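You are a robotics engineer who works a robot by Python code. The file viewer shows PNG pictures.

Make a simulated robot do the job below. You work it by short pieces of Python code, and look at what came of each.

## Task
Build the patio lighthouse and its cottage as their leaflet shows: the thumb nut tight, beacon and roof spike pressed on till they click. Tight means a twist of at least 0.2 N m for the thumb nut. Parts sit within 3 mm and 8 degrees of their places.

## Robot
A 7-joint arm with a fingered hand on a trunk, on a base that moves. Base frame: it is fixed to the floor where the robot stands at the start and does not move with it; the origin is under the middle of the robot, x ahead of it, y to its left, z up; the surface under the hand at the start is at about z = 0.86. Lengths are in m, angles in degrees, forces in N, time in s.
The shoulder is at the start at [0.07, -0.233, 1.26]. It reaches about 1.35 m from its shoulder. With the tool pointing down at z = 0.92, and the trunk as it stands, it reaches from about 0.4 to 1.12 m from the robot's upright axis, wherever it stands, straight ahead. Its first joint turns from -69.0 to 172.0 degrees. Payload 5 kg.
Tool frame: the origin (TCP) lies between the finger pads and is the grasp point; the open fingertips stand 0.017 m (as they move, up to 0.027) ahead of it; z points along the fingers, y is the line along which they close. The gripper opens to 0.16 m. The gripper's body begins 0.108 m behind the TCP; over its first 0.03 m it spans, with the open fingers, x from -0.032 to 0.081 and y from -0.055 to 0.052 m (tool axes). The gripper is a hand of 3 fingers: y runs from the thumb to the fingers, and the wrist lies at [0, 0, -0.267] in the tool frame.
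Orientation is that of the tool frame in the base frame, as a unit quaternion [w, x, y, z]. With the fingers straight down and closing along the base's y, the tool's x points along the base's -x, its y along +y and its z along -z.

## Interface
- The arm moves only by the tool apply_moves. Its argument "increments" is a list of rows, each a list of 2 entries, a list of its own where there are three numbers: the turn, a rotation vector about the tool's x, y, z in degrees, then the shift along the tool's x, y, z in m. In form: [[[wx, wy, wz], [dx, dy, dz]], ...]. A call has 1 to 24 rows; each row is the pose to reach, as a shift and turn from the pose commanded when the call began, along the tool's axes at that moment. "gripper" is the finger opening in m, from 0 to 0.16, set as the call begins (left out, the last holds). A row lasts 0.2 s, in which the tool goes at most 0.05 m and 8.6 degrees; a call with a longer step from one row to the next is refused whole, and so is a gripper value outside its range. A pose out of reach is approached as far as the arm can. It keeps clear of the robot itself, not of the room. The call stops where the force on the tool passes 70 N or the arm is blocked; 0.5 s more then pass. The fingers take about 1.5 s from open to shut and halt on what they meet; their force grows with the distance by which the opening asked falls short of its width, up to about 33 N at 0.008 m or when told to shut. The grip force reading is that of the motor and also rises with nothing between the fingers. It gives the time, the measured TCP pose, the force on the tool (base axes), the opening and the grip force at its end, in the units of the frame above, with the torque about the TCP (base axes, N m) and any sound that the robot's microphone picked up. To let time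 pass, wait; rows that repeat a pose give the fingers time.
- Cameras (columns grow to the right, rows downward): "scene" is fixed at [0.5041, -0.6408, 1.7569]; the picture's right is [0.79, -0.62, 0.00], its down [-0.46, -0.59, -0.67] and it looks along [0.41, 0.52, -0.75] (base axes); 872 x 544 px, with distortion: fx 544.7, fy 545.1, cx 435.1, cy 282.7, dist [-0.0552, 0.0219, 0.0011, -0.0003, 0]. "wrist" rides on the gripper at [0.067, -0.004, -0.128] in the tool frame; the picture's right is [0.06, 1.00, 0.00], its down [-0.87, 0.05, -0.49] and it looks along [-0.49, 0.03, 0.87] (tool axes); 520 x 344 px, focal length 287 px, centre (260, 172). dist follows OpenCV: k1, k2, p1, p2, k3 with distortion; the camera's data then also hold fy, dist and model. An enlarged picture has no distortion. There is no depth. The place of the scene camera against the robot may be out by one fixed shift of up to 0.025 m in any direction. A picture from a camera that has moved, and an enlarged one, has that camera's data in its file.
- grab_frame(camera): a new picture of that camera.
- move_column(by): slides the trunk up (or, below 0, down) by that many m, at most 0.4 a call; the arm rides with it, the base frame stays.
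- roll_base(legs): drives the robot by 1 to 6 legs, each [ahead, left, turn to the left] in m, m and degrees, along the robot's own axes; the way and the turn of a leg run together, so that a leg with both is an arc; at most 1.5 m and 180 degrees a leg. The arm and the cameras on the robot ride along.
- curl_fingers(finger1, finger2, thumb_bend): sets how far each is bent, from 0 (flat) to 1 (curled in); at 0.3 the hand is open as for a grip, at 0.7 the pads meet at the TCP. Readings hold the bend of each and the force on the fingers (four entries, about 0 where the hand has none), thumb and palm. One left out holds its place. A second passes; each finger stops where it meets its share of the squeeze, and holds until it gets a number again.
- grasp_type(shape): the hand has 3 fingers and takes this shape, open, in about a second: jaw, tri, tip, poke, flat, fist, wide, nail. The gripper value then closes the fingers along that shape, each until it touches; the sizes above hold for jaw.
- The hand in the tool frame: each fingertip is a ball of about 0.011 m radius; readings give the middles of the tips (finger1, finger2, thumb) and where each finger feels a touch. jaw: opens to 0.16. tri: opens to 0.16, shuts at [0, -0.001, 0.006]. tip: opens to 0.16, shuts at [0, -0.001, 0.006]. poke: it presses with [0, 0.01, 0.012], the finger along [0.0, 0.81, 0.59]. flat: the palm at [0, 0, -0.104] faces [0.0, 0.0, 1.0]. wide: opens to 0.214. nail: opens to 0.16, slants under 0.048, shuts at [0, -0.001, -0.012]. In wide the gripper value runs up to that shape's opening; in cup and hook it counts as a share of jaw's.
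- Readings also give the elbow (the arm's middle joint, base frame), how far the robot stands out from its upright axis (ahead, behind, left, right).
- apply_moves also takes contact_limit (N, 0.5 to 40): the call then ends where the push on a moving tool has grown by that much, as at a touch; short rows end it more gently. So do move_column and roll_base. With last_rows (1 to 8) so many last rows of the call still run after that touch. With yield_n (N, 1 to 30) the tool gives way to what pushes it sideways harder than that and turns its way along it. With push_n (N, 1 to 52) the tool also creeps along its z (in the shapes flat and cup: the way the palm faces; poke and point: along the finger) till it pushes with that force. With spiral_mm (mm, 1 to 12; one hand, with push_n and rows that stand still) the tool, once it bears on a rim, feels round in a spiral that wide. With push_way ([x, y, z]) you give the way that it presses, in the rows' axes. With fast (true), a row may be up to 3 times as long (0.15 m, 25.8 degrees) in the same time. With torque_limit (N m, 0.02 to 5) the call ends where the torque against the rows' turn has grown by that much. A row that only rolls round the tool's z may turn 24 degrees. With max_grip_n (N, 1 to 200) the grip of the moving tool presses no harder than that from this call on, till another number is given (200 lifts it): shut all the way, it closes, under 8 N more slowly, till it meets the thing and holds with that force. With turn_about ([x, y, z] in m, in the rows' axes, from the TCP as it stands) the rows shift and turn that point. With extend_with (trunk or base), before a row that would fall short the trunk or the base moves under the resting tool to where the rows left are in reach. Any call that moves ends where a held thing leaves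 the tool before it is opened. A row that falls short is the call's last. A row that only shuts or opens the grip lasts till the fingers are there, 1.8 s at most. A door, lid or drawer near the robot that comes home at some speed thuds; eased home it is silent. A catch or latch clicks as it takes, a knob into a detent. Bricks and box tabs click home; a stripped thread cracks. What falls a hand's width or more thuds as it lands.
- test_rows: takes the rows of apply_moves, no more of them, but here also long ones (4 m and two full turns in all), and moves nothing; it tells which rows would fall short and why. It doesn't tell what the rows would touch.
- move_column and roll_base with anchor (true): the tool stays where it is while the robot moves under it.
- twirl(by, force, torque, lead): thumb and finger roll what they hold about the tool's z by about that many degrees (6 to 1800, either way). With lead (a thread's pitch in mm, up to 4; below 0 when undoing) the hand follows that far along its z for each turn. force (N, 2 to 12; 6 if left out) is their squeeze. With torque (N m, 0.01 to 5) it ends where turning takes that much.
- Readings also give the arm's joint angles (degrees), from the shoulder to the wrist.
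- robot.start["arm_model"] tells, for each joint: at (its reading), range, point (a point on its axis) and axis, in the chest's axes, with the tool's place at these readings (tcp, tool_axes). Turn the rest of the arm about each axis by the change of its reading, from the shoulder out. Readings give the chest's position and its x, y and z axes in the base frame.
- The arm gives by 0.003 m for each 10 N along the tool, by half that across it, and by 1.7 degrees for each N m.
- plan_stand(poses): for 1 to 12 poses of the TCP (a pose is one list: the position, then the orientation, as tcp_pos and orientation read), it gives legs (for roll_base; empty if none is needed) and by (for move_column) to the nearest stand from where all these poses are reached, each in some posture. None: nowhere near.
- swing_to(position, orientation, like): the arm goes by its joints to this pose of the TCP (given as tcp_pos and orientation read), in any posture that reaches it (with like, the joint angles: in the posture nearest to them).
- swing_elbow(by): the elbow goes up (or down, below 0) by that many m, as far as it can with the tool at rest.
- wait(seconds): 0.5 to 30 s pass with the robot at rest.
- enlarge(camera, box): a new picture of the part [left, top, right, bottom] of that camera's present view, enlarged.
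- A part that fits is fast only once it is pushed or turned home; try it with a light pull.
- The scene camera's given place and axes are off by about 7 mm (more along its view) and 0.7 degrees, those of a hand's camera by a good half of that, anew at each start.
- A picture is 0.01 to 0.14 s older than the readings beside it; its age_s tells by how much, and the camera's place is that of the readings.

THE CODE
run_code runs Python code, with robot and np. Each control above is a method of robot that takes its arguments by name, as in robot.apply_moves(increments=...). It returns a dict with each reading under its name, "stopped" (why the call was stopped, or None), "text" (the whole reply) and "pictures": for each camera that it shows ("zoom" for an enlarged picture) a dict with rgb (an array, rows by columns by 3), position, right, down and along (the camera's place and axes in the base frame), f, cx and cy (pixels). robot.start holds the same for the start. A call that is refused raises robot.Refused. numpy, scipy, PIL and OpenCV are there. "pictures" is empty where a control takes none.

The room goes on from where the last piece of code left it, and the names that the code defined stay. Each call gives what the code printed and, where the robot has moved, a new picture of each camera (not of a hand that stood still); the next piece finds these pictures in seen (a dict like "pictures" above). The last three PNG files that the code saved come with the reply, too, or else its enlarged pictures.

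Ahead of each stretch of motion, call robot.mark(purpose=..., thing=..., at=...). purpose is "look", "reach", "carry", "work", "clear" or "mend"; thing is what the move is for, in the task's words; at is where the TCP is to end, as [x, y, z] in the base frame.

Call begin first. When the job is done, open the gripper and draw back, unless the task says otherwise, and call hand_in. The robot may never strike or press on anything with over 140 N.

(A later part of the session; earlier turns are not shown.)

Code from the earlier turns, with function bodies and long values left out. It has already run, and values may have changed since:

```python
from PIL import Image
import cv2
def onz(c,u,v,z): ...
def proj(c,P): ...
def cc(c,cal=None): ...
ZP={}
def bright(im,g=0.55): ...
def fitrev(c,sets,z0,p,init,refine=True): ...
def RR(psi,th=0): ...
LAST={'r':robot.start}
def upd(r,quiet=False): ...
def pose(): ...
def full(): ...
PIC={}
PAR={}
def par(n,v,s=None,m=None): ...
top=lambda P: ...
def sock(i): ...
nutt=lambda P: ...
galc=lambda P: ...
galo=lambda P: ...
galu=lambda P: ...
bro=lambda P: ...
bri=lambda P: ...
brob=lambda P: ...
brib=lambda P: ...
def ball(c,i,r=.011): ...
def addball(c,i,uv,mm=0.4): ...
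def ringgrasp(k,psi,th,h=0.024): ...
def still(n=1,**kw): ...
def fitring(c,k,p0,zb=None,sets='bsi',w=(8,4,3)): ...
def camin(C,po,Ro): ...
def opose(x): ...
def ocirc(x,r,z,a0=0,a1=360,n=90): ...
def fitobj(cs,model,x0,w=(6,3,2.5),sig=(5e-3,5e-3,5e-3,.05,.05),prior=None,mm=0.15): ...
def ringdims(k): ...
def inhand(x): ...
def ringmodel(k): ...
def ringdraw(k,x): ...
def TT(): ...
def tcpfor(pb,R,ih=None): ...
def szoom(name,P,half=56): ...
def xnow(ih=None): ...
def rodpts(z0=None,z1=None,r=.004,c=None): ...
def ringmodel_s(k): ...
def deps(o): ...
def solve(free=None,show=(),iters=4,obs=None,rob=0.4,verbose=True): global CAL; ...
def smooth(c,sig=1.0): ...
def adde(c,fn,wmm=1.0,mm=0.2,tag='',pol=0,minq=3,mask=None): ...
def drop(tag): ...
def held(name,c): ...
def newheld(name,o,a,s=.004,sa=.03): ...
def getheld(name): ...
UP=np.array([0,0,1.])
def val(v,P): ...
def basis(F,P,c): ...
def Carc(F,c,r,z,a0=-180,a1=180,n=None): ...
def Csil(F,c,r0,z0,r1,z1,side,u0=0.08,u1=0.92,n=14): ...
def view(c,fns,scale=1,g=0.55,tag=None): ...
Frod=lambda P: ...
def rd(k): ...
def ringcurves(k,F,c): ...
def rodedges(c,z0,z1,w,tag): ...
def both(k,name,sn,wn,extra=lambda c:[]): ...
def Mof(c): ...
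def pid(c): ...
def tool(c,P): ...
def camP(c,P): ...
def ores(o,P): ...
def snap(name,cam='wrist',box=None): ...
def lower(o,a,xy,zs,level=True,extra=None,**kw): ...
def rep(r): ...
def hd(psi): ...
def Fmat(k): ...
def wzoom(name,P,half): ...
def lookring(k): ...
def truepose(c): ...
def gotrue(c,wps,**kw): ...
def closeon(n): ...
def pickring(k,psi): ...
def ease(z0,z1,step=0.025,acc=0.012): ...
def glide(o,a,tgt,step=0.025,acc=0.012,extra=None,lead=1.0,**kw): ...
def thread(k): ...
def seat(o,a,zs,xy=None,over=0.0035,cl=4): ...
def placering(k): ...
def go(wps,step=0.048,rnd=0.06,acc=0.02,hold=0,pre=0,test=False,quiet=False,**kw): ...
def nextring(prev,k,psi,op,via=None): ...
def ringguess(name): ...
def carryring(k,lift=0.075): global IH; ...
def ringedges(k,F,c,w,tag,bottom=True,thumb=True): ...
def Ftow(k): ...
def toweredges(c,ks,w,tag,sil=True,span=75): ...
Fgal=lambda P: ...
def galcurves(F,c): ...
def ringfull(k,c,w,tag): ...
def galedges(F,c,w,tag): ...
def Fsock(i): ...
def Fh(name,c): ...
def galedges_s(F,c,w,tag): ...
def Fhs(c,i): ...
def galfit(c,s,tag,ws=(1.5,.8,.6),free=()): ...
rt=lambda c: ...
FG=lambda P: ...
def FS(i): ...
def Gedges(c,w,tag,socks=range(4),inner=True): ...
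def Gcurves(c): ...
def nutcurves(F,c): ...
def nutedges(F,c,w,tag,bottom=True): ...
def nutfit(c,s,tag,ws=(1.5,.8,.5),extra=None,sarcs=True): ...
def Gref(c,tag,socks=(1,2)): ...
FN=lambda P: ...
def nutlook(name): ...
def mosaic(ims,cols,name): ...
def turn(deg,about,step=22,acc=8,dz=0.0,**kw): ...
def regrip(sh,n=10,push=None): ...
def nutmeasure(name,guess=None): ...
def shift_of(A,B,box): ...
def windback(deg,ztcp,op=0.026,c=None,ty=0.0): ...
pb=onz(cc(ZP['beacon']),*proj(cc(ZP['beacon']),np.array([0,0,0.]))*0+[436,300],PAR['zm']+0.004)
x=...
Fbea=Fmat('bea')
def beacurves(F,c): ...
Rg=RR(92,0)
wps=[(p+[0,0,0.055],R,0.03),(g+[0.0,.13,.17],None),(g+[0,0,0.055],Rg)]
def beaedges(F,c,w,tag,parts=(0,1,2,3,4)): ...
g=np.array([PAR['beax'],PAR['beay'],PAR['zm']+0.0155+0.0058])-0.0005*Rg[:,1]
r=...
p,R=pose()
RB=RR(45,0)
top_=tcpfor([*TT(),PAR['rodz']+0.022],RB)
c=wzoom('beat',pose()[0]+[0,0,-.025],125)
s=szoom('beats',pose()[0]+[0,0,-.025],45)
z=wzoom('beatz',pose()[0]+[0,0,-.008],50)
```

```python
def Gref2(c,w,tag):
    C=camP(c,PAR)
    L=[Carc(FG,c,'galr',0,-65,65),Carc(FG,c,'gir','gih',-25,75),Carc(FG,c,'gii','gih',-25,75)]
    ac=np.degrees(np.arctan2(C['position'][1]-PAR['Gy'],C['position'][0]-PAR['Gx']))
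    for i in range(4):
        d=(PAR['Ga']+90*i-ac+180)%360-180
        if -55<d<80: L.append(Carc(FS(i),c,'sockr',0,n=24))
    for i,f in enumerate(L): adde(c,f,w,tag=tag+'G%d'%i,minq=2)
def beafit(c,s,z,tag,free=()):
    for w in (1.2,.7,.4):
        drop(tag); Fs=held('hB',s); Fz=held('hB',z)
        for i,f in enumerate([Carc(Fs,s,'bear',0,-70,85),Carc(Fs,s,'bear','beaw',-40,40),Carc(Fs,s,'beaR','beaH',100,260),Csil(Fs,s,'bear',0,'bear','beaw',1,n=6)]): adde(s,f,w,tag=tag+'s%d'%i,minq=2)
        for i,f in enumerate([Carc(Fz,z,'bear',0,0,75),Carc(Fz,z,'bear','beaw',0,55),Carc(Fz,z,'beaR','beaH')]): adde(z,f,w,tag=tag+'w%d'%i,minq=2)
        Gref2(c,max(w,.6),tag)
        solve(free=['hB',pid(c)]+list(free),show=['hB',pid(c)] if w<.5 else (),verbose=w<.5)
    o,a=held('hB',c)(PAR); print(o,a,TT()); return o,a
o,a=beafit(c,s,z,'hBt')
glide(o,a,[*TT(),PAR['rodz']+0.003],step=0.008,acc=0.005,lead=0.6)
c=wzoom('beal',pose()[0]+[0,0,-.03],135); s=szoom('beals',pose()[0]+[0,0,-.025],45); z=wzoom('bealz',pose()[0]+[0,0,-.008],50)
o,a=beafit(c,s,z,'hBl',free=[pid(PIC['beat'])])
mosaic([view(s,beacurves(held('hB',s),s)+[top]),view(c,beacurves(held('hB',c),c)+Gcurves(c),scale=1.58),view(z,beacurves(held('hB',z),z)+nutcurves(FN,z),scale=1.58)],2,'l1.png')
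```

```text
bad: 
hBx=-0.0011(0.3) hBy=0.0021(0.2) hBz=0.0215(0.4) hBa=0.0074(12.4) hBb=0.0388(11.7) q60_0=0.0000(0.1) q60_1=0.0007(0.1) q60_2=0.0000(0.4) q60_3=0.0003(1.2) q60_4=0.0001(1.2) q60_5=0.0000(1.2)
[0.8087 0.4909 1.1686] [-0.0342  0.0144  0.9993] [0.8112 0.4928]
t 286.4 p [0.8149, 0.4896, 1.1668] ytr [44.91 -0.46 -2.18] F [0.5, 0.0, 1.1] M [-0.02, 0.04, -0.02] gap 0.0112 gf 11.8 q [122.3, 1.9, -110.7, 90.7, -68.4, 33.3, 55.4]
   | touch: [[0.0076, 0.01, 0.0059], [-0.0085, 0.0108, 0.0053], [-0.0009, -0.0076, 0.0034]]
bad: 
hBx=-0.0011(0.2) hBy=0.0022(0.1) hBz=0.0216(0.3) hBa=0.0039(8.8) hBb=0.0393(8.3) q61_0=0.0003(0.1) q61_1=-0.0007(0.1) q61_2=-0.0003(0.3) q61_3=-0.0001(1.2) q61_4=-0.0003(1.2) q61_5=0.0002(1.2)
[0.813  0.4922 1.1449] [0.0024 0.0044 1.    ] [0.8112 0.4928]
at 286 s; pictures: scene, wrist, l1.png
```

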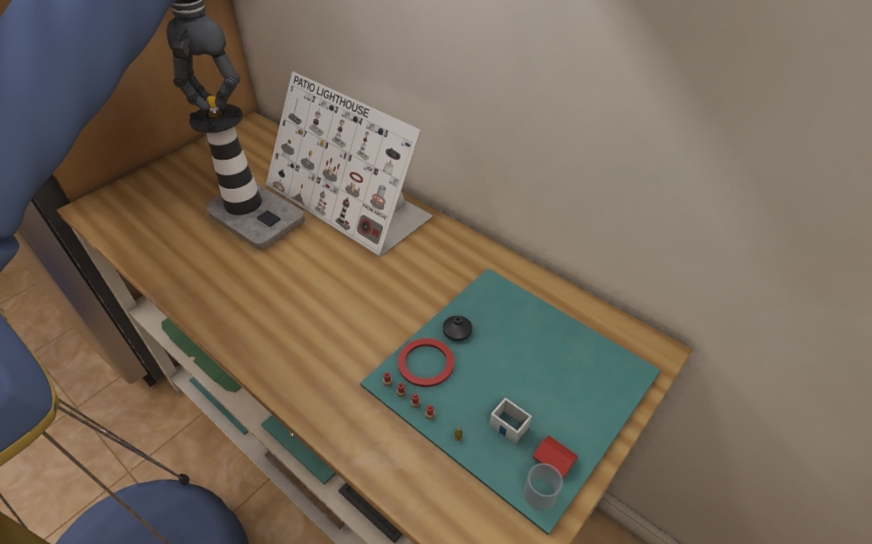

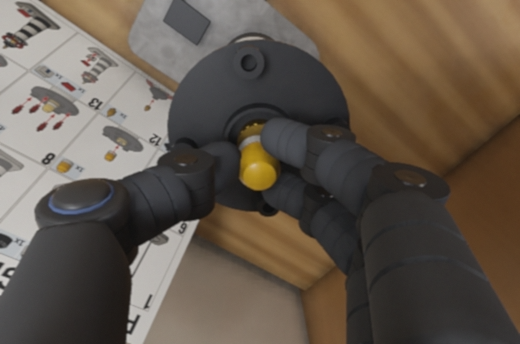

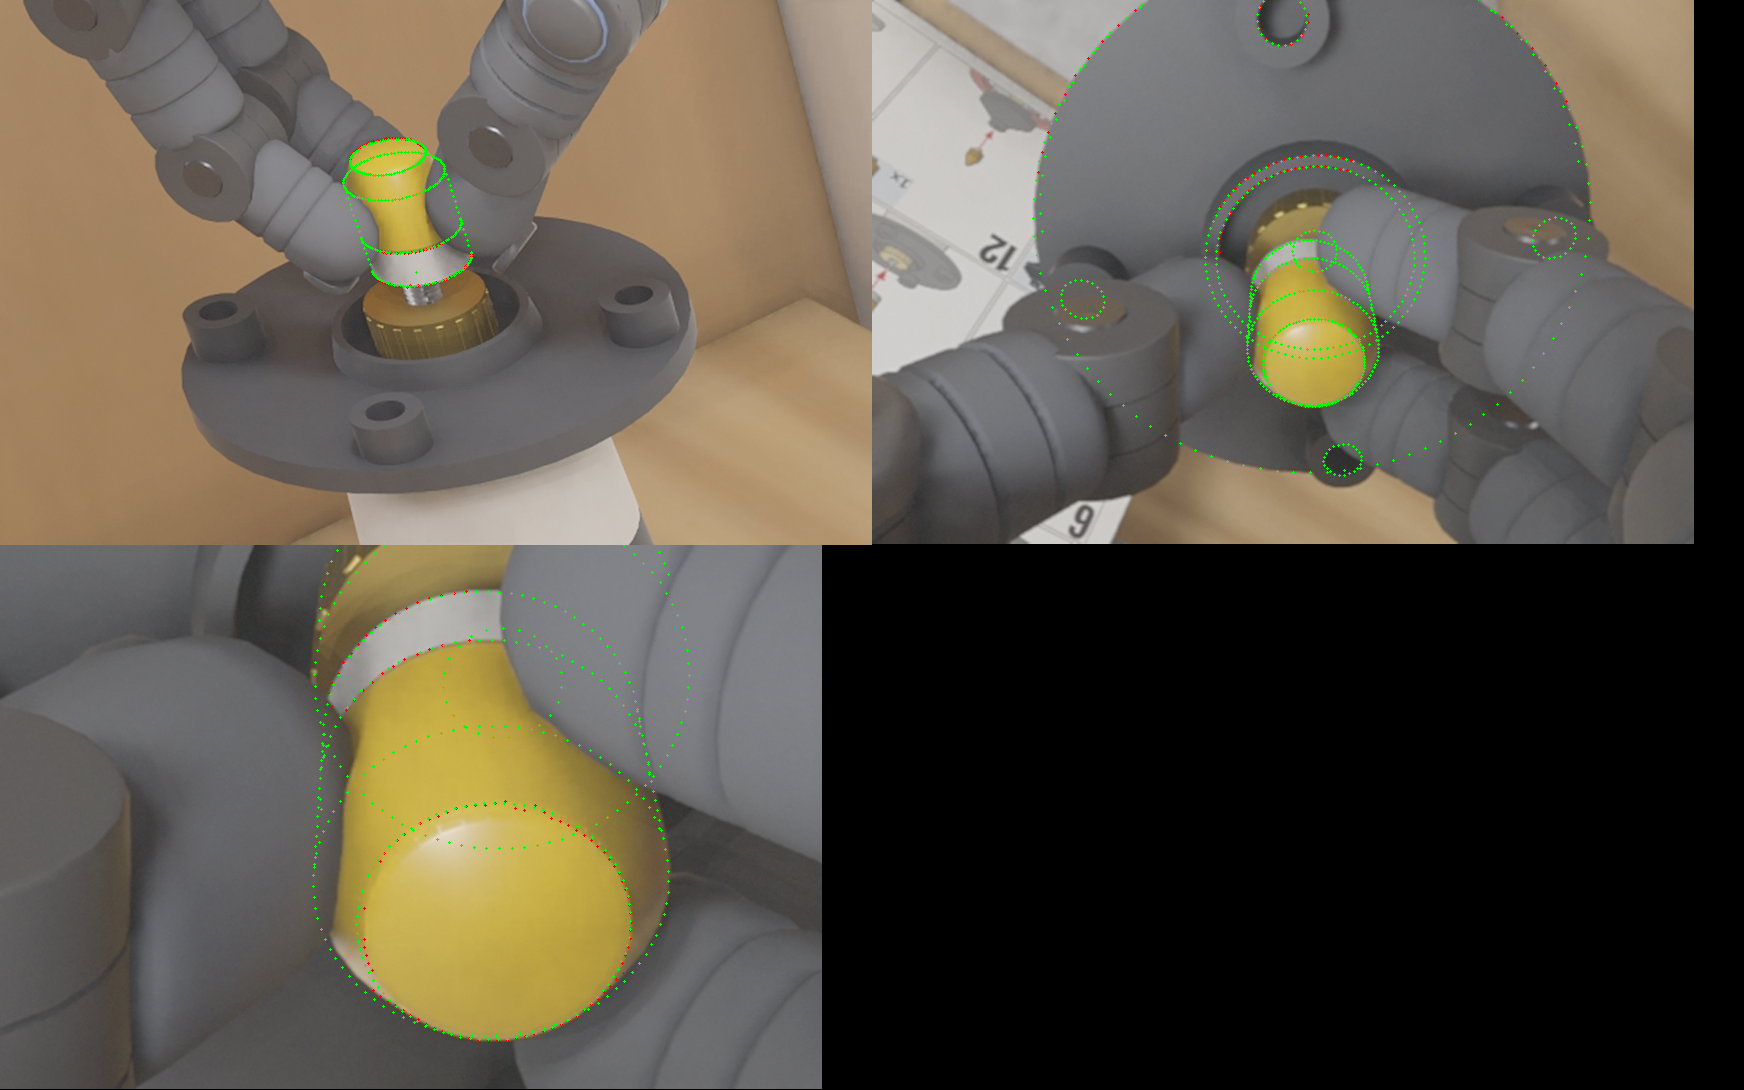

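```python
print({k:round(v,4) for k,v in PAR.items() if not (k[0]=='p' and k[1].isdigit())})
s=robot.grab_frame(camera='scene')['pictures']['scene']
Image.fromarray(cv2.resize(bright(s['rgb'],.7),None,fx=2,fy=2,interpolation=cv2.INTER_CUBIC)).save('l1.png')
L=proj(camP(s,PAR) if 'pid' in s or pid(s) or True else s,np.array([[0.90,0.546,0.87],[0.988,0.144,0.87],[1.048,0.579,1.126],[1.135,0.17,1.126]])); print(L)
```

```text
0_2': np.float64(0.0005), 'q20_3': np.float64(0.0), 'q20_4': np.float64(-0.0001), 'q20_5': np.float64(-0.0), 'hK5x': np.float64(0.0115), 'hK5y': np.float64(0.0002), 'hK5z': np.float64(0.0276), 'hK5a': np.float64(-0.4819), 'hK5b': np.float64(0.0081), 'q21_0': np.float64(-0.0003), 'q21_1': np.float64(0.0001), 'q21_2': np.float64(-0.0006), 'q21_3': np.float64(0.0001), 'q21_4': np.float64(0.0), 'q21_5': np.float64(-0.0), 'q22_0': np.float64(-0.0007), 'q22_1': np.float64(0.0004), 'q22_2': np.float64(-0.0002), 'q22_3': np.float64(0.0), 'q22_4': np.float64(0.0001), 'q22_5': np.float64(0.0), 'q23_0': np.float64(0.0004), 'q23_1': np.float64(-0.0002), 'q23_2': np.float64(-0.0002), 'q23_3': np.float64(-0.0003), 'q23_4': np.float64(-0.0004), 'q23_5': np.float64(0.0), 'q24_0': np.float64(-0.0002), 'q24_1': np.float64(-0.0002), 'q24_2': np.float64(-0.0004), 'q24_3': np.float64(-0.0001), 'q24_4': np.float64(-0.0), 'q24_5': np.float64(0.0), 'hW6x': np.float64(0.0109), 'hW6y': np.float64(-0.001), 'hW6z': np.float64(0.0277), 'hW6a': np.float64(-0.4992), 'hW6b': np.float64(0.0175), 'q25_0': np.float64(-0.0002), 'q25_1': np.float64(0.0004), 'q25_2': np.float64(-0.0005), 'q25_3': np.float64(0.0004), 'q25_4': np.float64(-0.0003), 'q25_5': np.float64(0.0), 'tK1x': np.float64(0.0), 'tK1y': np.float64(-0.0), 'tW2x': np.float64(0.0007), 'tW2y': np.float64(-0.0003), 'tK3x': np.float64(0.0006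), 'tK3y': np.float64(-0.0001), 'tW4x': np.float64(-0.0001), 'tW4y': np.float64(-0.0003), 'tK5x': np.float64(0.0005), 'tK5y': np.float64(0.0005), 'tW6x': np.float64(0.0008), 'tW6y': np.float64(0.0012), 'q26_0': np.float64(0.0005), 'q26_1': np.float64(0.0003), 'q26_2': np.float64(0.0001), 'q26_3': np.float64(0.0003), 'q26_4': np.float64(-0.0003), 'q26_5': np.float64(0.0), 'q27_0': np.float64(-0.0001), 'q27_1': np.float64(0.0), 'q27_2': np.float64(0.0002), 'q27_3': np.float64(-0.0001), 'q27_4': np.float64(0.0001), 'q27_5': np.float64(-0.0), 'q28_0': np.float64(-0.0003), 'q28_1': np.float64(0.0), 'q28_2': np.float64(-0.0002), 'q28_3': np.float64(0.0001), 'q28_4': np.float64(0.0001), 'q28_5': np.float64(-0.0001), 'gir': np.float64(0.022), 'gii': np.float64(0.0199), 'gih': np.float64(0.006), 'ghr': np.float64(0.0046), 'sockro': 0.0086, 'q29_0': 0.0, 'q29_1': 0.0, 'q29_2': 0.0, 'q29_3': 0.0, 'q29_4': 0.0, 'q29_5': 0.0, 'hGx': np.float64(-0.0013), 'hGy': np.float64(-0.0015), 'hGz': np.float64(0.0049), 'hGa': np.float64(0.004), 'hGb': np.float64(0.0033), 'q30_0': np.float64(0.0016), 'q30_1': np.float64(0.0), 'q30_2': np.float64(0.0001), 'q30_3': np.float64(0.0003), 'q30_4': np.float64(0.0014), 'q30_5': np.float64(-0.0), 'hGs': np.float64(45.5141), 'q31_0': np.float64(0.0007), 'q31_1': np.float64(0.0002), 'q31_2': np.float64(0.0002), 'q31_3': np.float64(-0.0), 'q31_4': np.float64(-0.0006), 'q31_5': np.float64(0.0), 'q32_0': np.float64(0.0003), 'q32_1': np.float64(0.0), 'q32_2': np.float64(-0.0), 'q32_3': np.float64(-0.0001), 'q32_4': np.float64(0.0008), 'q32_5': np.float64(0.0001), 'q33_0': np.float64(0.0002), 'q33_1': np.float64(-0.0001), 'q33_2': np.float64(-0.0002), 'q33_3': np.float64(-0.0), 'q33_4': np.float64(0.0001), 'q33_5': np.float64(-0.0002), 'Gx': np.float64(0.8113),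 'Gy': np.float64(0.4927), 'Gz': np.float64(1.1257), 'Ga': np.float64(55.7762), 'q34_0': np.float64(-0.0001), 'q34_1': np.float64(-0.0006), 'q34_2': np.float64(-0.0), 'q34_3': np.float64(-0.0002), 'q34_4': np.float64(0.0), 'q34_5': np.float64(-0.0), 'nuthr': np.float64(0.0043), 'q35_0': np.float64(-0.0003), 'q35_1': np.float64(-0.0001), 'q35_2': np.float64(-0.0002), 'q35_3': np.float64(-0.0), 'q35_4': np.float64(0.0), 'q35_5': np.float64(-0.0), 'hNx': np.float64(0.0002), 'hNy': np.float64(-0.0018), 'hNz': np.float64(0.0209), 'hNa': np.float64(0.0186), 'hNb': np.float64(-0.075), 'q36_0': np.float64(-0.0001), 'q36_1': np.float64(-0.0001), 'q36_2': np.float64(-0.0001), 'q36_3': np.float64(0.0), 'q36_4': np.float64(0.0), 'q36_5': np.float64(-0.0), 'q37_0': np.float64(0.0003), 'q37_1': np.float64(-0.0006), 'q37_2': np.float64(-0.0001), 'q37_3': np.float64(-0.0002), 'q37_4': np.float64(-0.0001), 'q37_5': np.float64(0.0002), 'q38_0': np.float64(-0.0001), 'q38_1': np.float64(-0.0003), 'q38_2': np.float64(0.0006), 'q38_3': np.float64(-0.0001), 'q38_4': np.float64(0.0001), 'q38_5': np.float64(0.0001), 'q39_0': np.float64(0.0003), 'q39_1': np.float64(-0.0004), 'q39_2': np.float64(-0.0007), 'q39_3': np.float64(0.0), 'q39_4': np.float64(-0.0002), 'q39_5': np.float64(-0.0), 'q40_0': np.float64(0.0011), 'q40_1': np.float64(0.0004), 'q40_2': np.float64(-0.0003), 'q40_3': np.float64(0.0001), 'q40_4': np.float64(-0.0001), 'q40_5': np.float64(0.0001), 'Nz': np.float64(1.1264), 'Nx': np.float64(0.0), 'Ny': np.float64(0.0), 'q41_0': np.float64(0.0003), 'q41_1': np.float64(-0.0011), 'q41_2': np.float64(-0.0006), 'q41_3': np.float64(-0.0), 'q41_4': np.float64(0.0), 'q41_5': np.float64(0.0), 'q42_0': np.float64(0.0006), 'q42_1': np.float64(-0.0001), 'q42_2': np.float64(0.0001), 'q42_3': np.float64(0.0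), 'q42_4': np.float64(0.0), 'q42_5': np.float64(0.0), 'q43_0': np.float64(0.0016), 'q43_1': np.float64(-0.0006), 'q43_2': np.float64(-0.0005), 'q43_3': np.float64(0.0), 'q43_4': np.float64(-0.0), 'q43_5': np.float64(-0.0), 'q44_0': np.float64(0.0016), 'q44_1': np.float64(0.0002), 'q44_2': np.float64(-0.0005), 'q44_3': np.float64(0.0), 'q44_4': np.float64(-0.0), 'q44_5': np.float64(-0.0), 'q45_0': np.float64(0.0015), 'q45_1': np.float64(-0.0008), 'q45_2': np.float64(0.0006), 'q45_3': np.float64(0.0), 'q45_4': np.float64(-0.0), 'q45_5': np.float64(-0.0), 'q46_0': np.float64(0.0005), 'q46_1': np.float64(-0.0015), 'q46_2': np.float64(-0.0002), 'q46_3': np.float64(0.0), 'q46_4': np.float64(-0.0), 'q46_5': np.float64(-0.0), 'q47_0': np.float64(0.001), 'q47_1': np.float64(-0.0004), 'q47_2': np.float64(-0.0008), 'q47_3': np.float64(0.0), 'q47_4': np.float64(-0.0), 'q47_5': np.float64(0.0), 'q48_0': np.float64(-0.0016), 'q48_1': np.float64(-0.0001), 'q48_2': np.float64(0.0012), 'q48_3': np.float64(-0.0), 'q48_4': np.float64(0.0), 'q48_5': np.float64(-0.0), 'q49_0': 0.0, 'q49_1': 0.0, 'q49_2': 0.0, 'q49_3': 0.0, 'q49_4': 0.0, 'q49_5': 0.0, 'q50_0': np.float64(0.0005), 'q50_1': np.float64(-0.0008), 'q50_2': np.float64(-0.0004), 'q50_3': np.float64(0.0), 'q50_4': np.float64(-0.0), 'q50_5': np.float64(-0.0), 'q51_0': 0.0, 'q51_1': 0.0, 'q51_2': 0.0, 'q51_3': 0.0, 'q51_4': 0.0, 'q51_5': 0.0, 'q52_0': 0.0, 'q52_1': 0.0, 'q52_2': 0.0, 'q52_3': 0.0, 'q52_4': 0.0, 'q52_5': 0.0, 'q53_0': np.float64(0.0003), 'q53_1': np.float64(-0.001), 'q53_2': np.float64(-0.0005), 'q53_3': np.float64(-0.0), 'q53_4': np.float64(-0.0), 'q53_5': np.float64(-0.0), 'q54_0': 0.0, 'q54_1': 0.0, 'q54_2': 0.0, 'q54_3': 0.0, 'q54_4': 0.0, 'q54_5': 0.0, 'q55_0': 0.0, 'q55_1': 0.0, 'q55_2': 0.0, 'q55_3': 0.0, 'q55_4':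 0.0, 'q55_5': 0.0, 'q56_0': 0.0, 'q56_1': 0.0, 'q56_2': 0.0, 'q56_3': 0.0, 'q56_4': 0.0, 'q56_5': 0.0, 'q57_0': 0.0, 'q57_1': 0.0, 'q57_2': 0.0, 'q57_3': 0.0, 'q57_4': 0.0, 'q57_5': 0.0, 'beax': np.float64(0.8479), 'beay': np.float64(-0.4277), 'bear': np.float64(0.011), 'beah': np.float64(0.021), 'beaH': np.float64(0.0257), 'beaR': np.float64(0.0083), 'beaw': np.float64(0.0082), 'q58_0': np.float64(-0.0004), 'q58_1': np.float64(-0.0), 'q58_2': np.float64(-0.0001), 'q58_3': np.float64(0.0), 'q58_4': np.float64(0.0001), 'q58_5': np.float64(0.0), 'q59_0': 0.0, 'q59_1': 0.0, 'q59_2': 0.0, 'q59_3': 0.0, 'q59_4': 0.0, 'q59_5': 0.0, 'hBx': np.float64(-0.0011), 'hBy': np.float64(0.0022), 'hBz': np.float64(0.0216), 'hBa': np.float64(0.0039), 'hBb': np.float64(0.0393), 'q60_0': np.float64(0.0), 'q60_1': np.float64(0.0007), 'q60_2': np.float64(0.0001), 'q60_3': np.float64(0.0004), 'q60_4': np.float64(0.0002), 'q60_5': np.float64(0.0), 'q61_0': np.float64(0.0003), 'q61_1': np.float64(-0.0007), 'q61_2': np.float64(-0.0003), 'q61_3': np.float64(-0.0001), 'q61_4': np.float64(-0.0003), 'q61_5': np.float64(0.0002)}
[[266.5605 184.0026]
 [380.7123 251.9044]
 [292.7883  70.7562]
 [422.6773 128.0132]]
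at 286 s; pictures: l1.png
```

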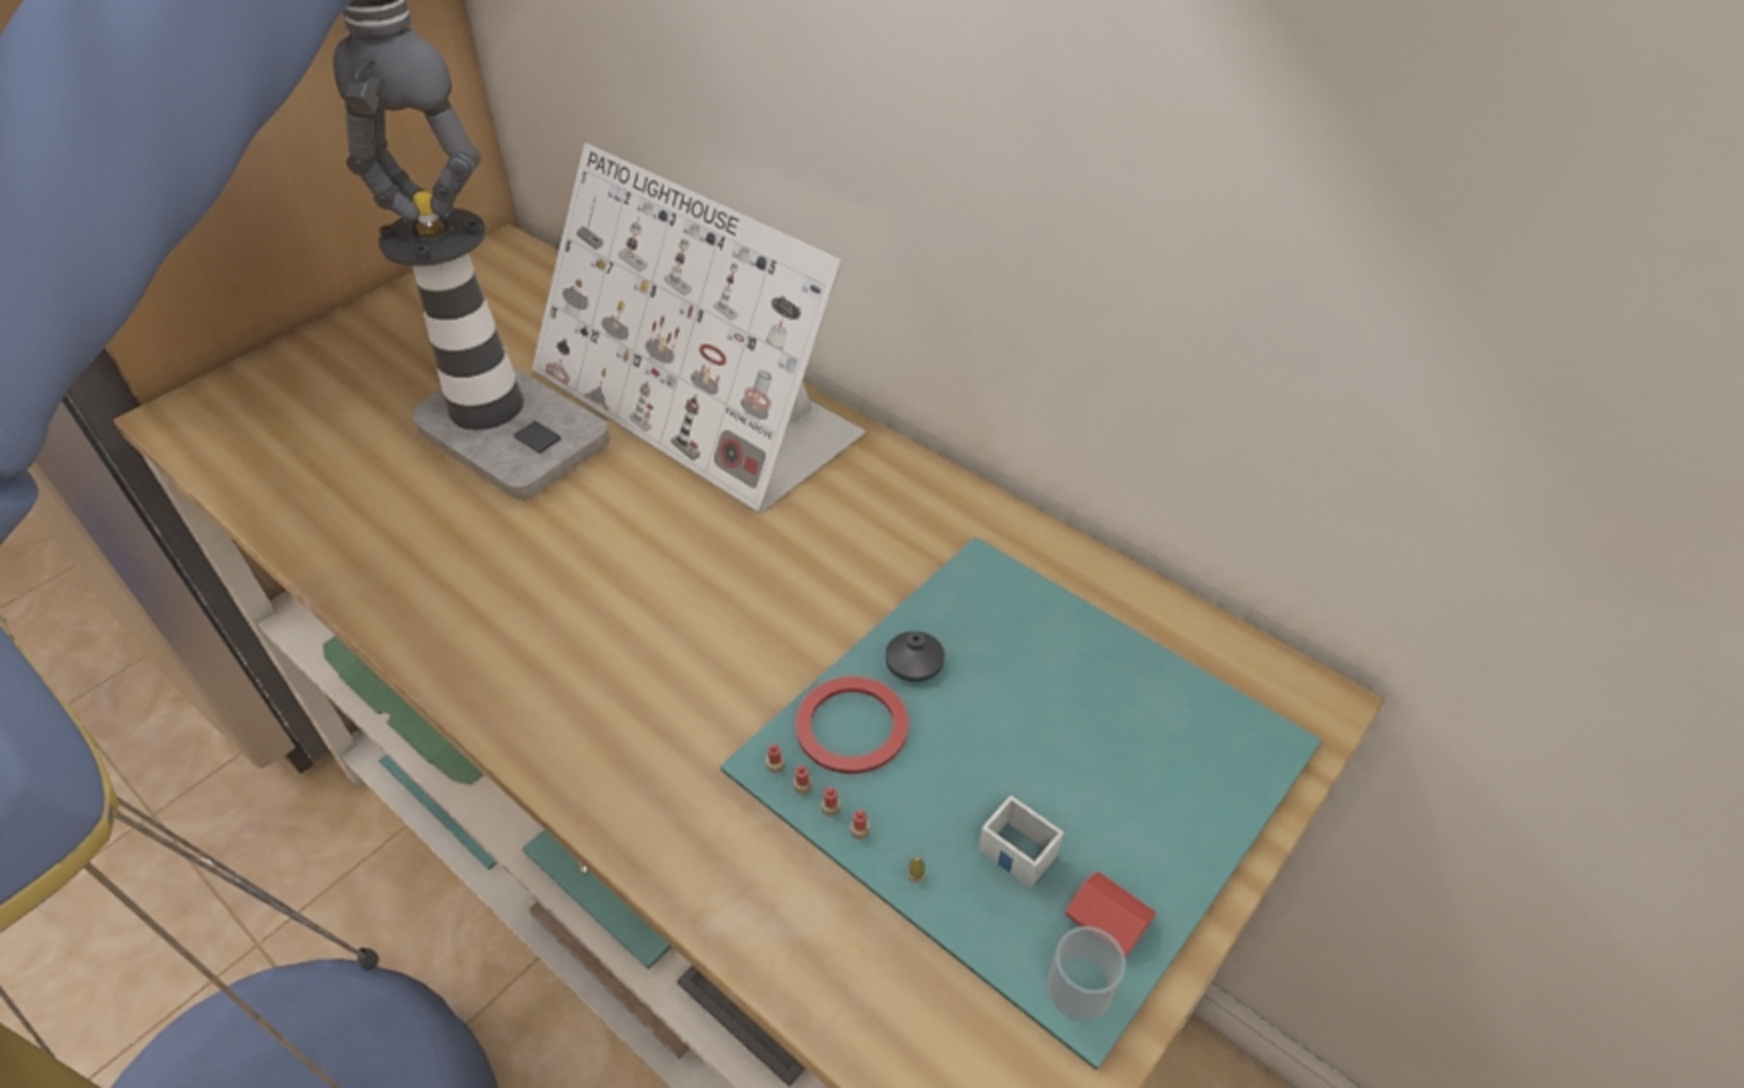

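```python
a1=robot.enlarge(camera='scene',box=[262,115,352,215])['pictures']['zoom']['rgb']
a2=robot.enlarge(camera='scene',box=[320,150,410,255])['pictures']['zoom']['rgb']
print(a1.shape,a2.shape)
mosaic([bright(a1,.9),bright(a2,.9)],2,'l1.png')
c,s,z=PIC['beal'],PIC['beals'],PIC['bealz']
mosaic([view(s,beacurves(held('hB',s),s)+nutcurves(FN,s)+[top]),view(z,beacurves(held('hB',z),z)+nutcurves(FN,z)+[top])],2,'l2.png')
full()
```

```text
(545, 872, 3) (545, 872, 3)
clock: 286.4
tcp_pos: [0.8149, 0.4896, 1.1668]
orientation: [-0.011, -0.382, 0.924, 0.016]
wrist_force: [0.5, 0.0, 1.1]
wrist_torque: [-0.02, 0.04, -0.02]
finger_gap: 0.0112
grasp_force: 11.8
shape: tip
bend: [0.68, 0.67, 0.67]
finger forces: [4.2, 6.9, 0.1, 0.1, 10.8, 0.0]
fingertips: [[0.0153, 0.0142, 0.0059], [-0.0151, 0.0168, 0.0057], [0.0005, -0.0156, 0.0042]]
touch: [[0.0076, 0.01, 0.0059], [-0.0085, 0.0108, 0.0053], [-0.0009, -0.0076, 0.0034]]
joint angles: [122.3, 1.9, -110.7, 90.7, -68.4, 33.3, 55.4]
elbow: [0.726, 0.0636, 1.6203]
joints allow a turn about the tool's z of: [120.0, -250.0]
trunk travel left (down, up): [-0.72, 0.22]
robot x, y, heading: [0.143, 0.1704, 10.9]
stands out: [0.78, 0.28, 0.28, 0.316]
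chest position: [0.1496, 0.1693, 1.3285]
chest axes: [[0.9817, 0.1902, -0.0048], [-0.1902, 0.9818, 0.0012], [0.005, -0.0002, 1.0]]
at 286 s; pictures: l1.png, l2.png
```

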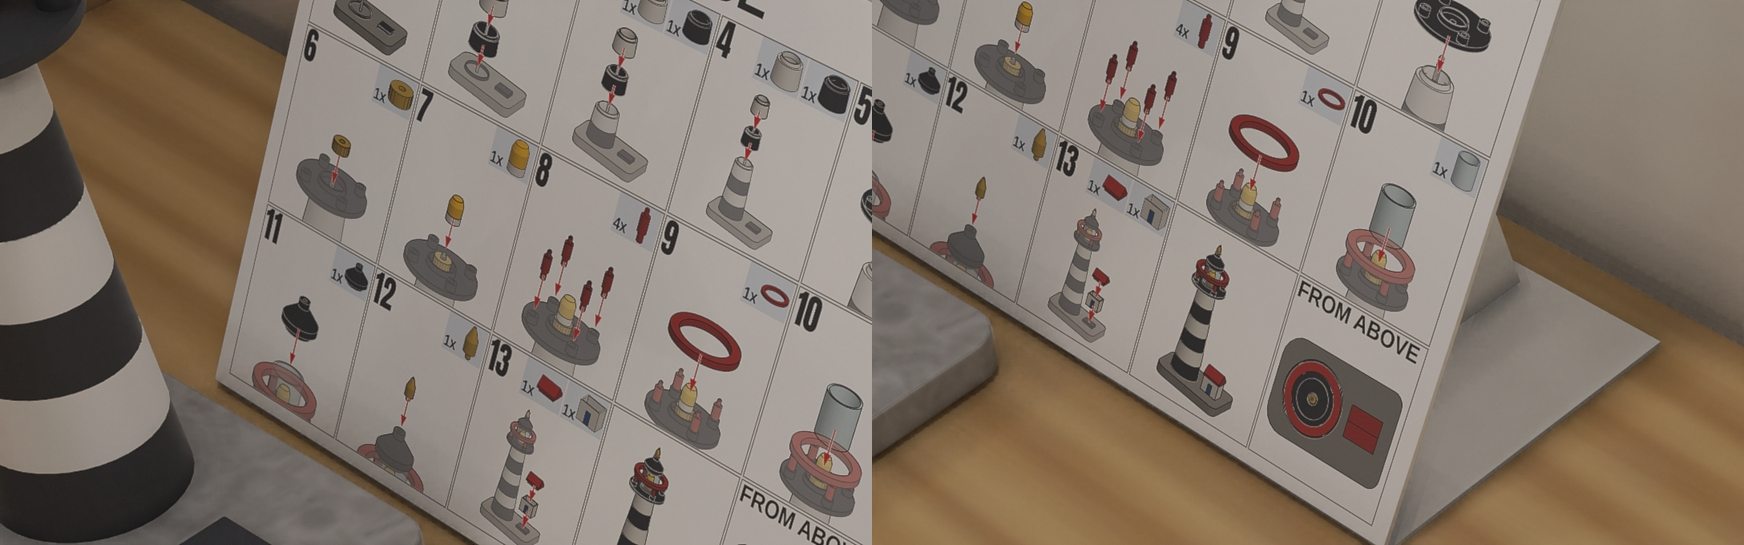

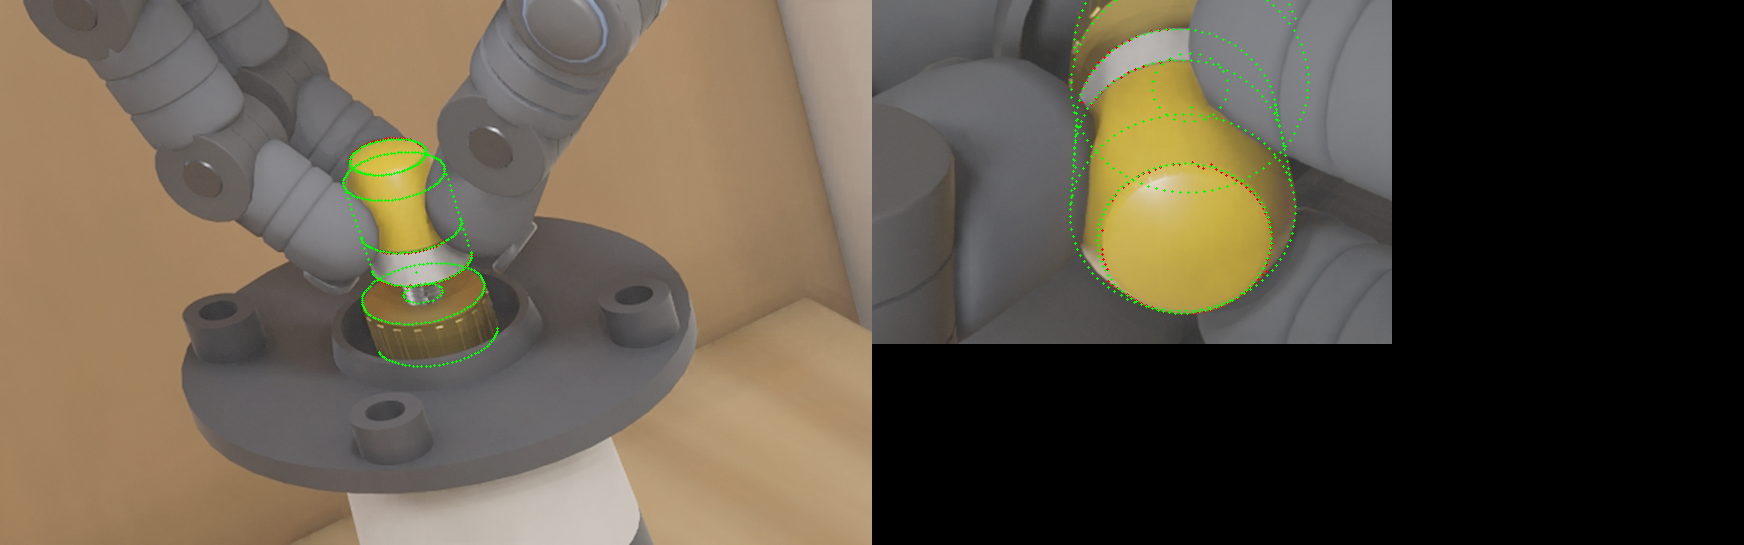

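```python
z0=pose()[0][2]; o0=o.copy()
r=lower(o,a,TT(),[1.1442,1.1432,1.142,1.1405,1.139,1.1375,1.136],contact_limit=3)
print('bottom est',o0[2]+pose()[0][2]-z0)
c=snap('be2'); s=szoom('be2s',[PAR['Tx'],PAR['Ty'],1.145],40); z=wzoom('be2z',[PAR['Tx'],PAR['Ty'],1.15],60)
o,a=beafit(c,s,z,'be2')
mosaic([view(s,beacurves(held('hB',s),s)+nutcurves(FN,s)+[top]),view(z,beacurves(held('hB',z),z)+nutcurves(FN,z)+[top])],2,'l2.png')
```

```text
t 288.2 p [0.813, 0.4903, 1.1608] ytr [44.91 -0.46 -2.18] F [0.1, 0.1, 1.2] M [-0.02, -0.03, 0.01] gap 0.0093 gf 11.8 q [122.3, 1.8, -111.1, 91.2, -67.7, 33.0, 56.0]
   | touch: [[0.0077, 0.0107, 0.0062], [-0.0089, 0.0115, 0.0065], [-0.0008, -0.0072, 0.0053]]
   | stopped in row 7: the force on the tool changed by as much as was asked; the commanded pose now lies on the row's line, as far along as the tool got
bottom est 1.1388965198221206
bad: 
hBx=-0.0010(0.1) hBy=0.0023(0.1) hBz=0.0216(0.1) hBa=0.0032(7.3) hBb=0.0311(6.8) q62_0=0.0001(0.1) q62_1=-0.0002(0.1) q62_2=-0.0000(0.1) q62_3=0.0000(1.2) q62_4=-0.0000(1.2) q62_5=0.0001(1.2)
[0.811  0.4927 1.1392] [ 0.0064 -0.0028  1.    ] [0.8112 0.4928]
at 288 s; pictures: scene, wrist, l2.png
```

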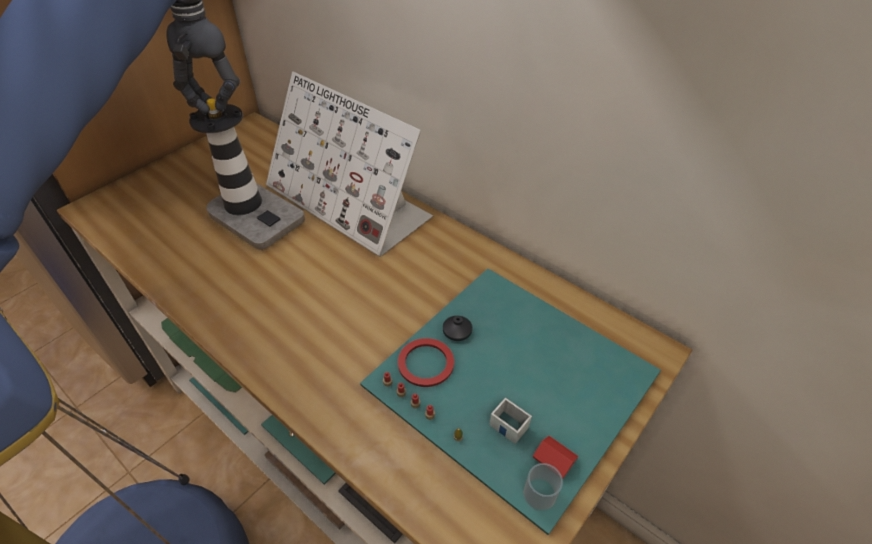

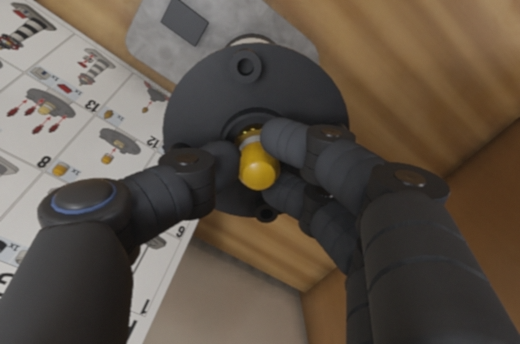

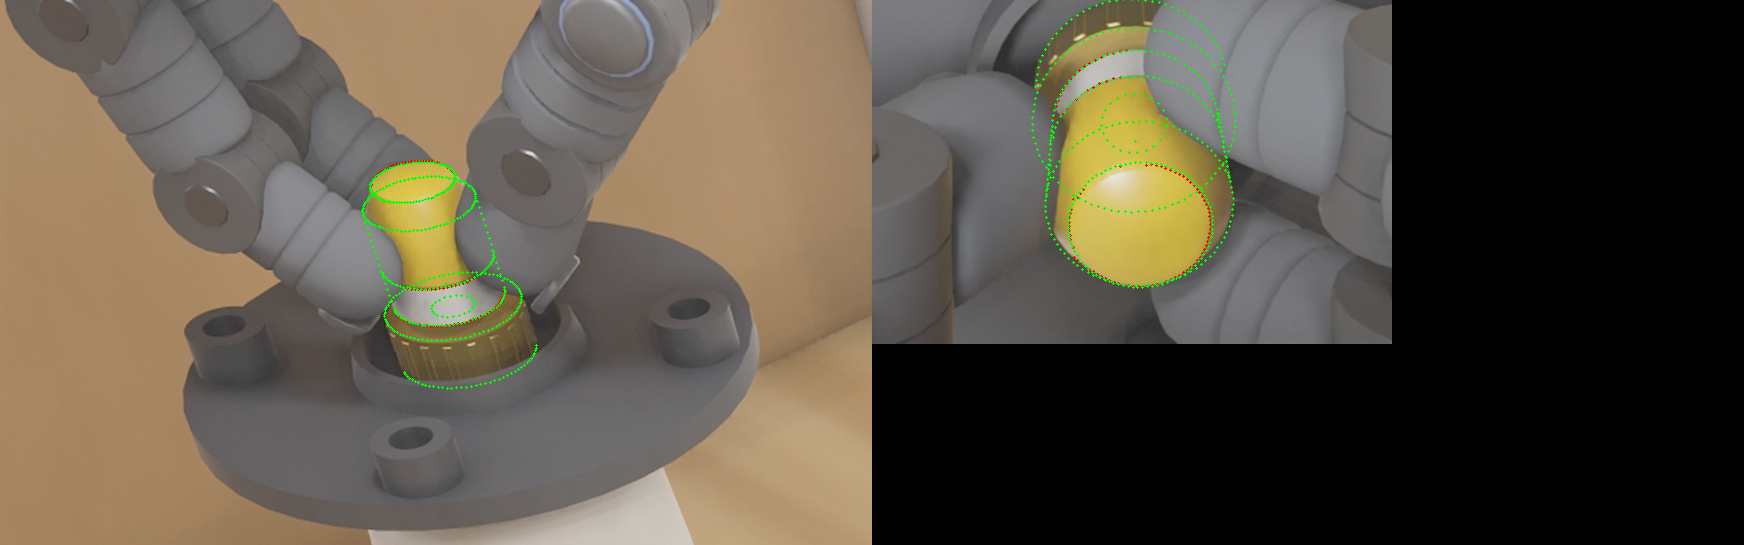

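```python
p,R=pose()
robot.mark(purpose='work',thing='beacon',at=[float(p[0]),float(p[1]),float(p[2]-.003)])
way=[float(v) for v in R.T@np.array([0,0,-1.])]
r=still(6,gripper=0.0,max_grip_n=22,push_n=14,push_way=way)
print(r['fingertips'],r['finger forces'])
c=snap('be3'); s=szoom('be3s',[PAR['Tx'],PAR['Ty'],1.145],40); z=wzoom('be3z',[PAR['Tx'],PAR['Ty'],1.15],60)
mosaic([view(s,nutcurves(FN,s)+beacurves(lambda P:(np.array([P['Tx'],P['Ty'],1.1367]),UP),s)),view(z,[])],2,'l2.png')
```

```text
t 289.6 p [0.8137, 0.489, 1.1587] ytr [44.92 -0.25 -2.09] F [-0.1, -3.1, 15.5] M [0.01, 0.0, 0.0] gap 0.0105 gf 21.7 q [121.9, 1.8, -111.1, 91.1, -67.6, 32.7, 56.0]
   | mean force: [0.85, -0.67, 9.94]
   | touch: [[0.0075, 0.0098, 0.0052], [-0.0094, 0.011, 0.0051], [-0.0007, -0.0071, 0.0043]]
   | heard: snap
[[0.0141, 0.0131, 0.0064], [-0.0153, 0.0164, 0.0054], [-0.0002, -0.015, 0.004]] [10.6, 13.8, 0.0, 0.0, 25.3, 0.0]
at 290 s; pictures: scene, wrist, l2.png
```

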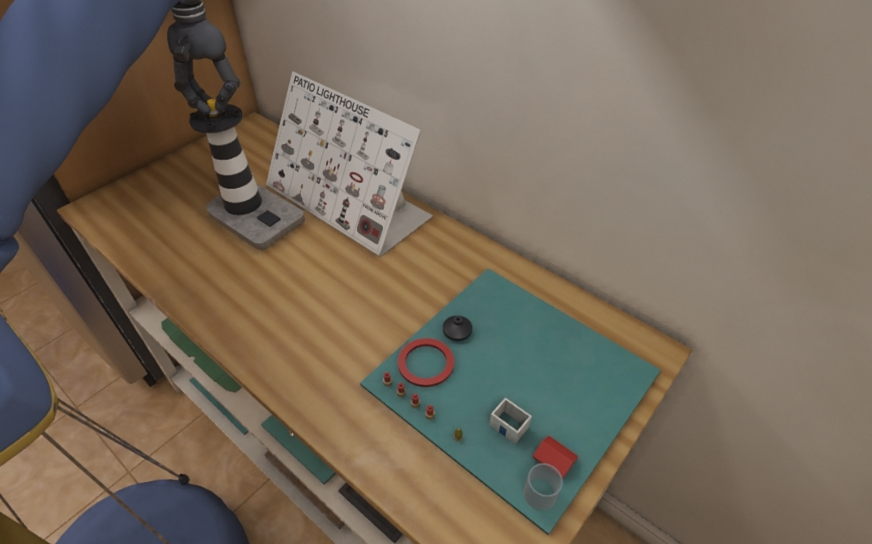

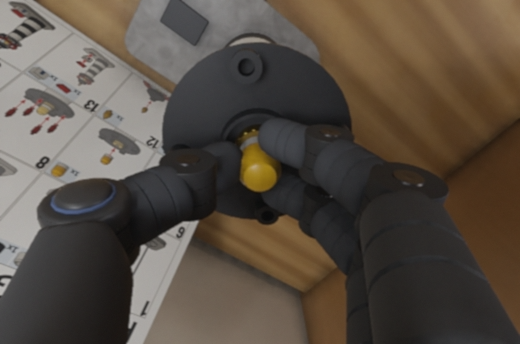

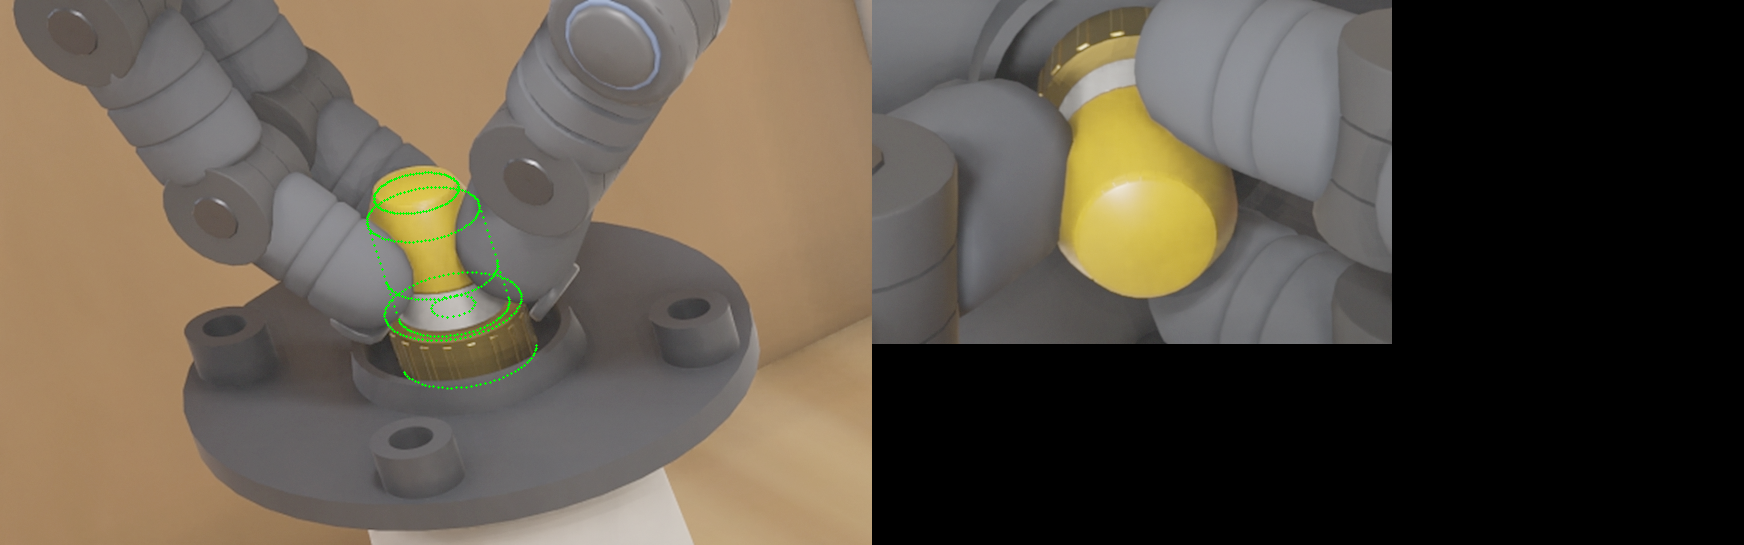

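```python
def shiftw(ds,**kw):
    p,R=pose(); return upd(robot.apply_moves(increments=[[[0,0,0],[float(v) for v in R.T@np.array(d,float)]] for d in ds],**kw))
r=shiftw([[-.0002,.0003,.002],[-.0004,.0006,.004],[-.0004,.0006,.0052]],max_grip_n=12)
if r['wrist_force'][2]>-2:
    r=shiftw([[0,0,.0008],[0,0,.0016]],contact_limit=3.5)
c=snap('be4'); s=szoom('be4s',[PAR['Tx'],PAR['Ty'],1.145],40); z=wzoom('be4z',[PAR['Tx'],PAR['Ty'],1.15],60)
mosaic([view(s,nutcurves(FN,s)+beacurves(lambda P:(np.array([P['Tx'],P['Ty'],1.138]),UP),s)),view(z,[])],2,'l2.png')
```

```text
t 290.5 p [0.8137, 0.4907, 1.159] ytr [45.02 -0.46 -2.18] F [-0.5, -1.9, 5.6] M [0.03, -0.02, 0.01] gap 0.0095 gf 12.4 q [122.0, 1.8, -111.0, 91.0, -67.8, 32.9, 55.9]
   | touch: [[0.0081, 0.0092, 0.0064], [-0.0089, 0.0104, 0.0062], [-0.0007, -0.0067, 0.0046]]
t 291.3 p [0.8135, 0.4906, 1.1594] ytr [45.07 -0.4  -2.03] F [2.5, 1.7, 0.1] M [0.01, -0.08, 0.01] gap 0.0094 gf 12.1 q [122.1, 1.8, -111.0, 91.1, -67.8, 32.9, 55.9]
   | touch: [[0.0084, 0.0093, 0.0059], [-0.0077, 0.0109, 0.007], [-0.0008, -0.0069, 0.0042]]
at 291 s; pictures: scene, wrist, l2.png
```

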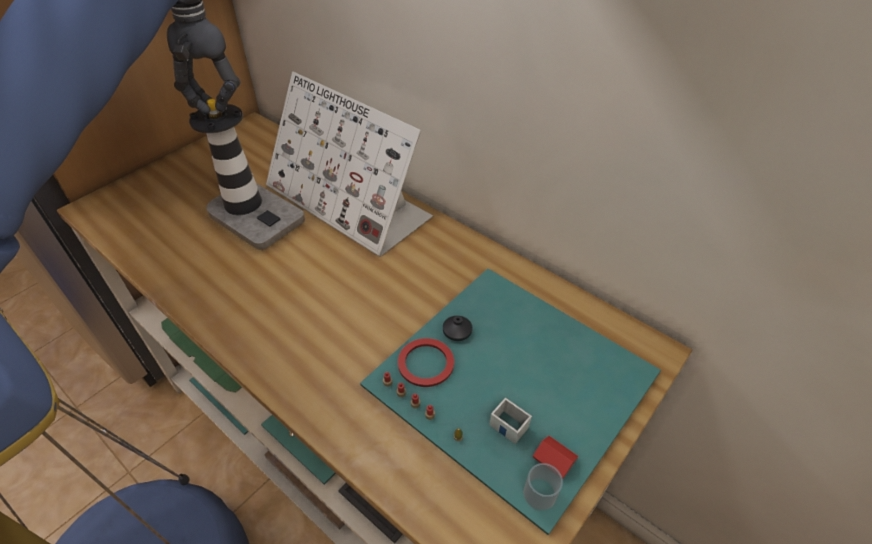

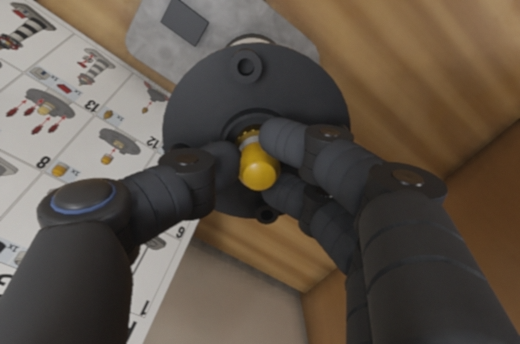

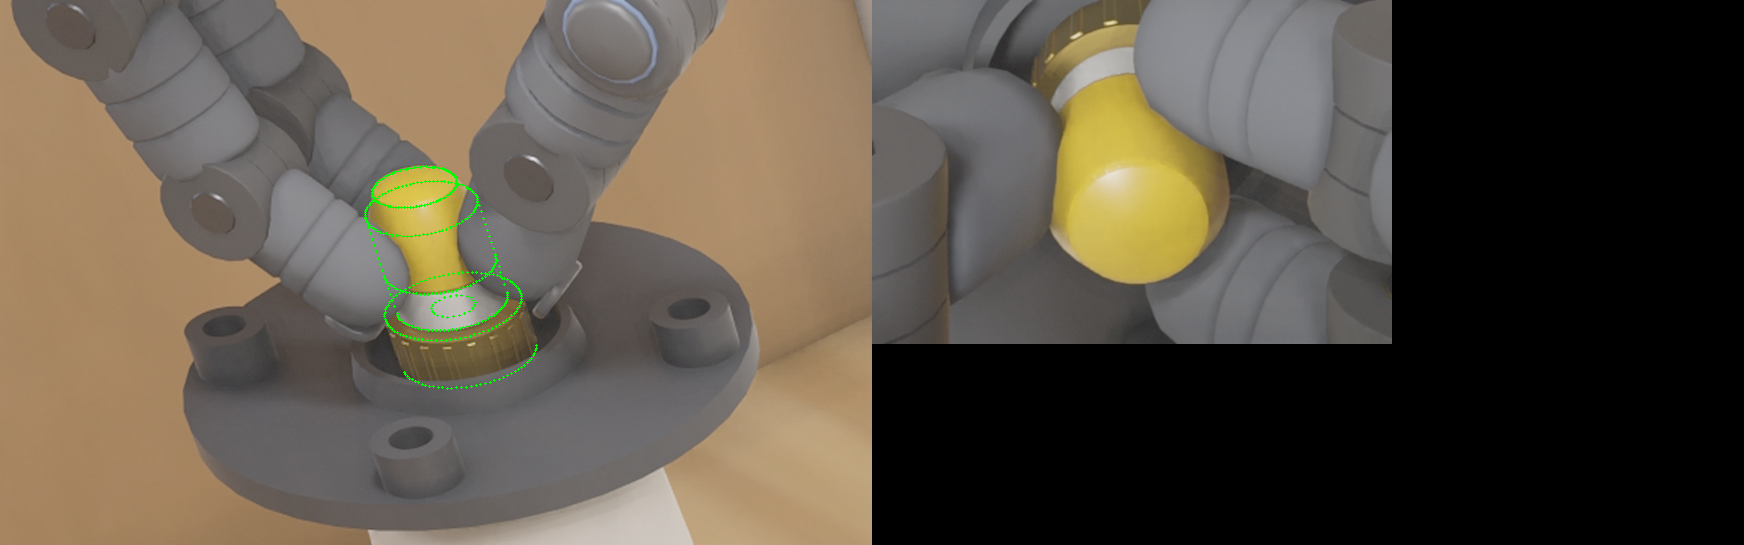

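```python
r=shiftw([[0.0002,0,.0012],[0.0002,0,.0012],[0.0002,0,.0012]])
s=szoom('be5s',[PAR['Tx'],PAR['Ty'],1.145],40)
mosaic([view(s,nutcurves(FN,s)+beacurves(lambda P:(np.array([P['Tx'],P['Ty'],1.138]),UP),s)),bright(ZP['posts']['rgb'])],2,'l2.png')
print([ (k,v['rgb'].shape) for k,v in PIC.items() if 'post' in k])
```

```text
t 292.0 p [0.813, 0.49, 1.1597] ytr [45.07 -0.4  -2.03] F [1.7, -0.8, -1.0] M [-0.03, -0.02, 0.0] gap 0.009 gf 12.4 q [122.1, 1.8, -110.9, 91.1, -67.9, 32.9, 55.9]
   | mean force: [0.38, -0.45, -2.36]
   | touch: [[0.0084, 0.0099, 0.0067], [-0.0088, 0.011, 0.0057], [-0.0011, -0.0068, 0.0045]]
[('postsw', (344, 520, 3))]
at 292 s; pictures: scene, wrist, l2.png
```

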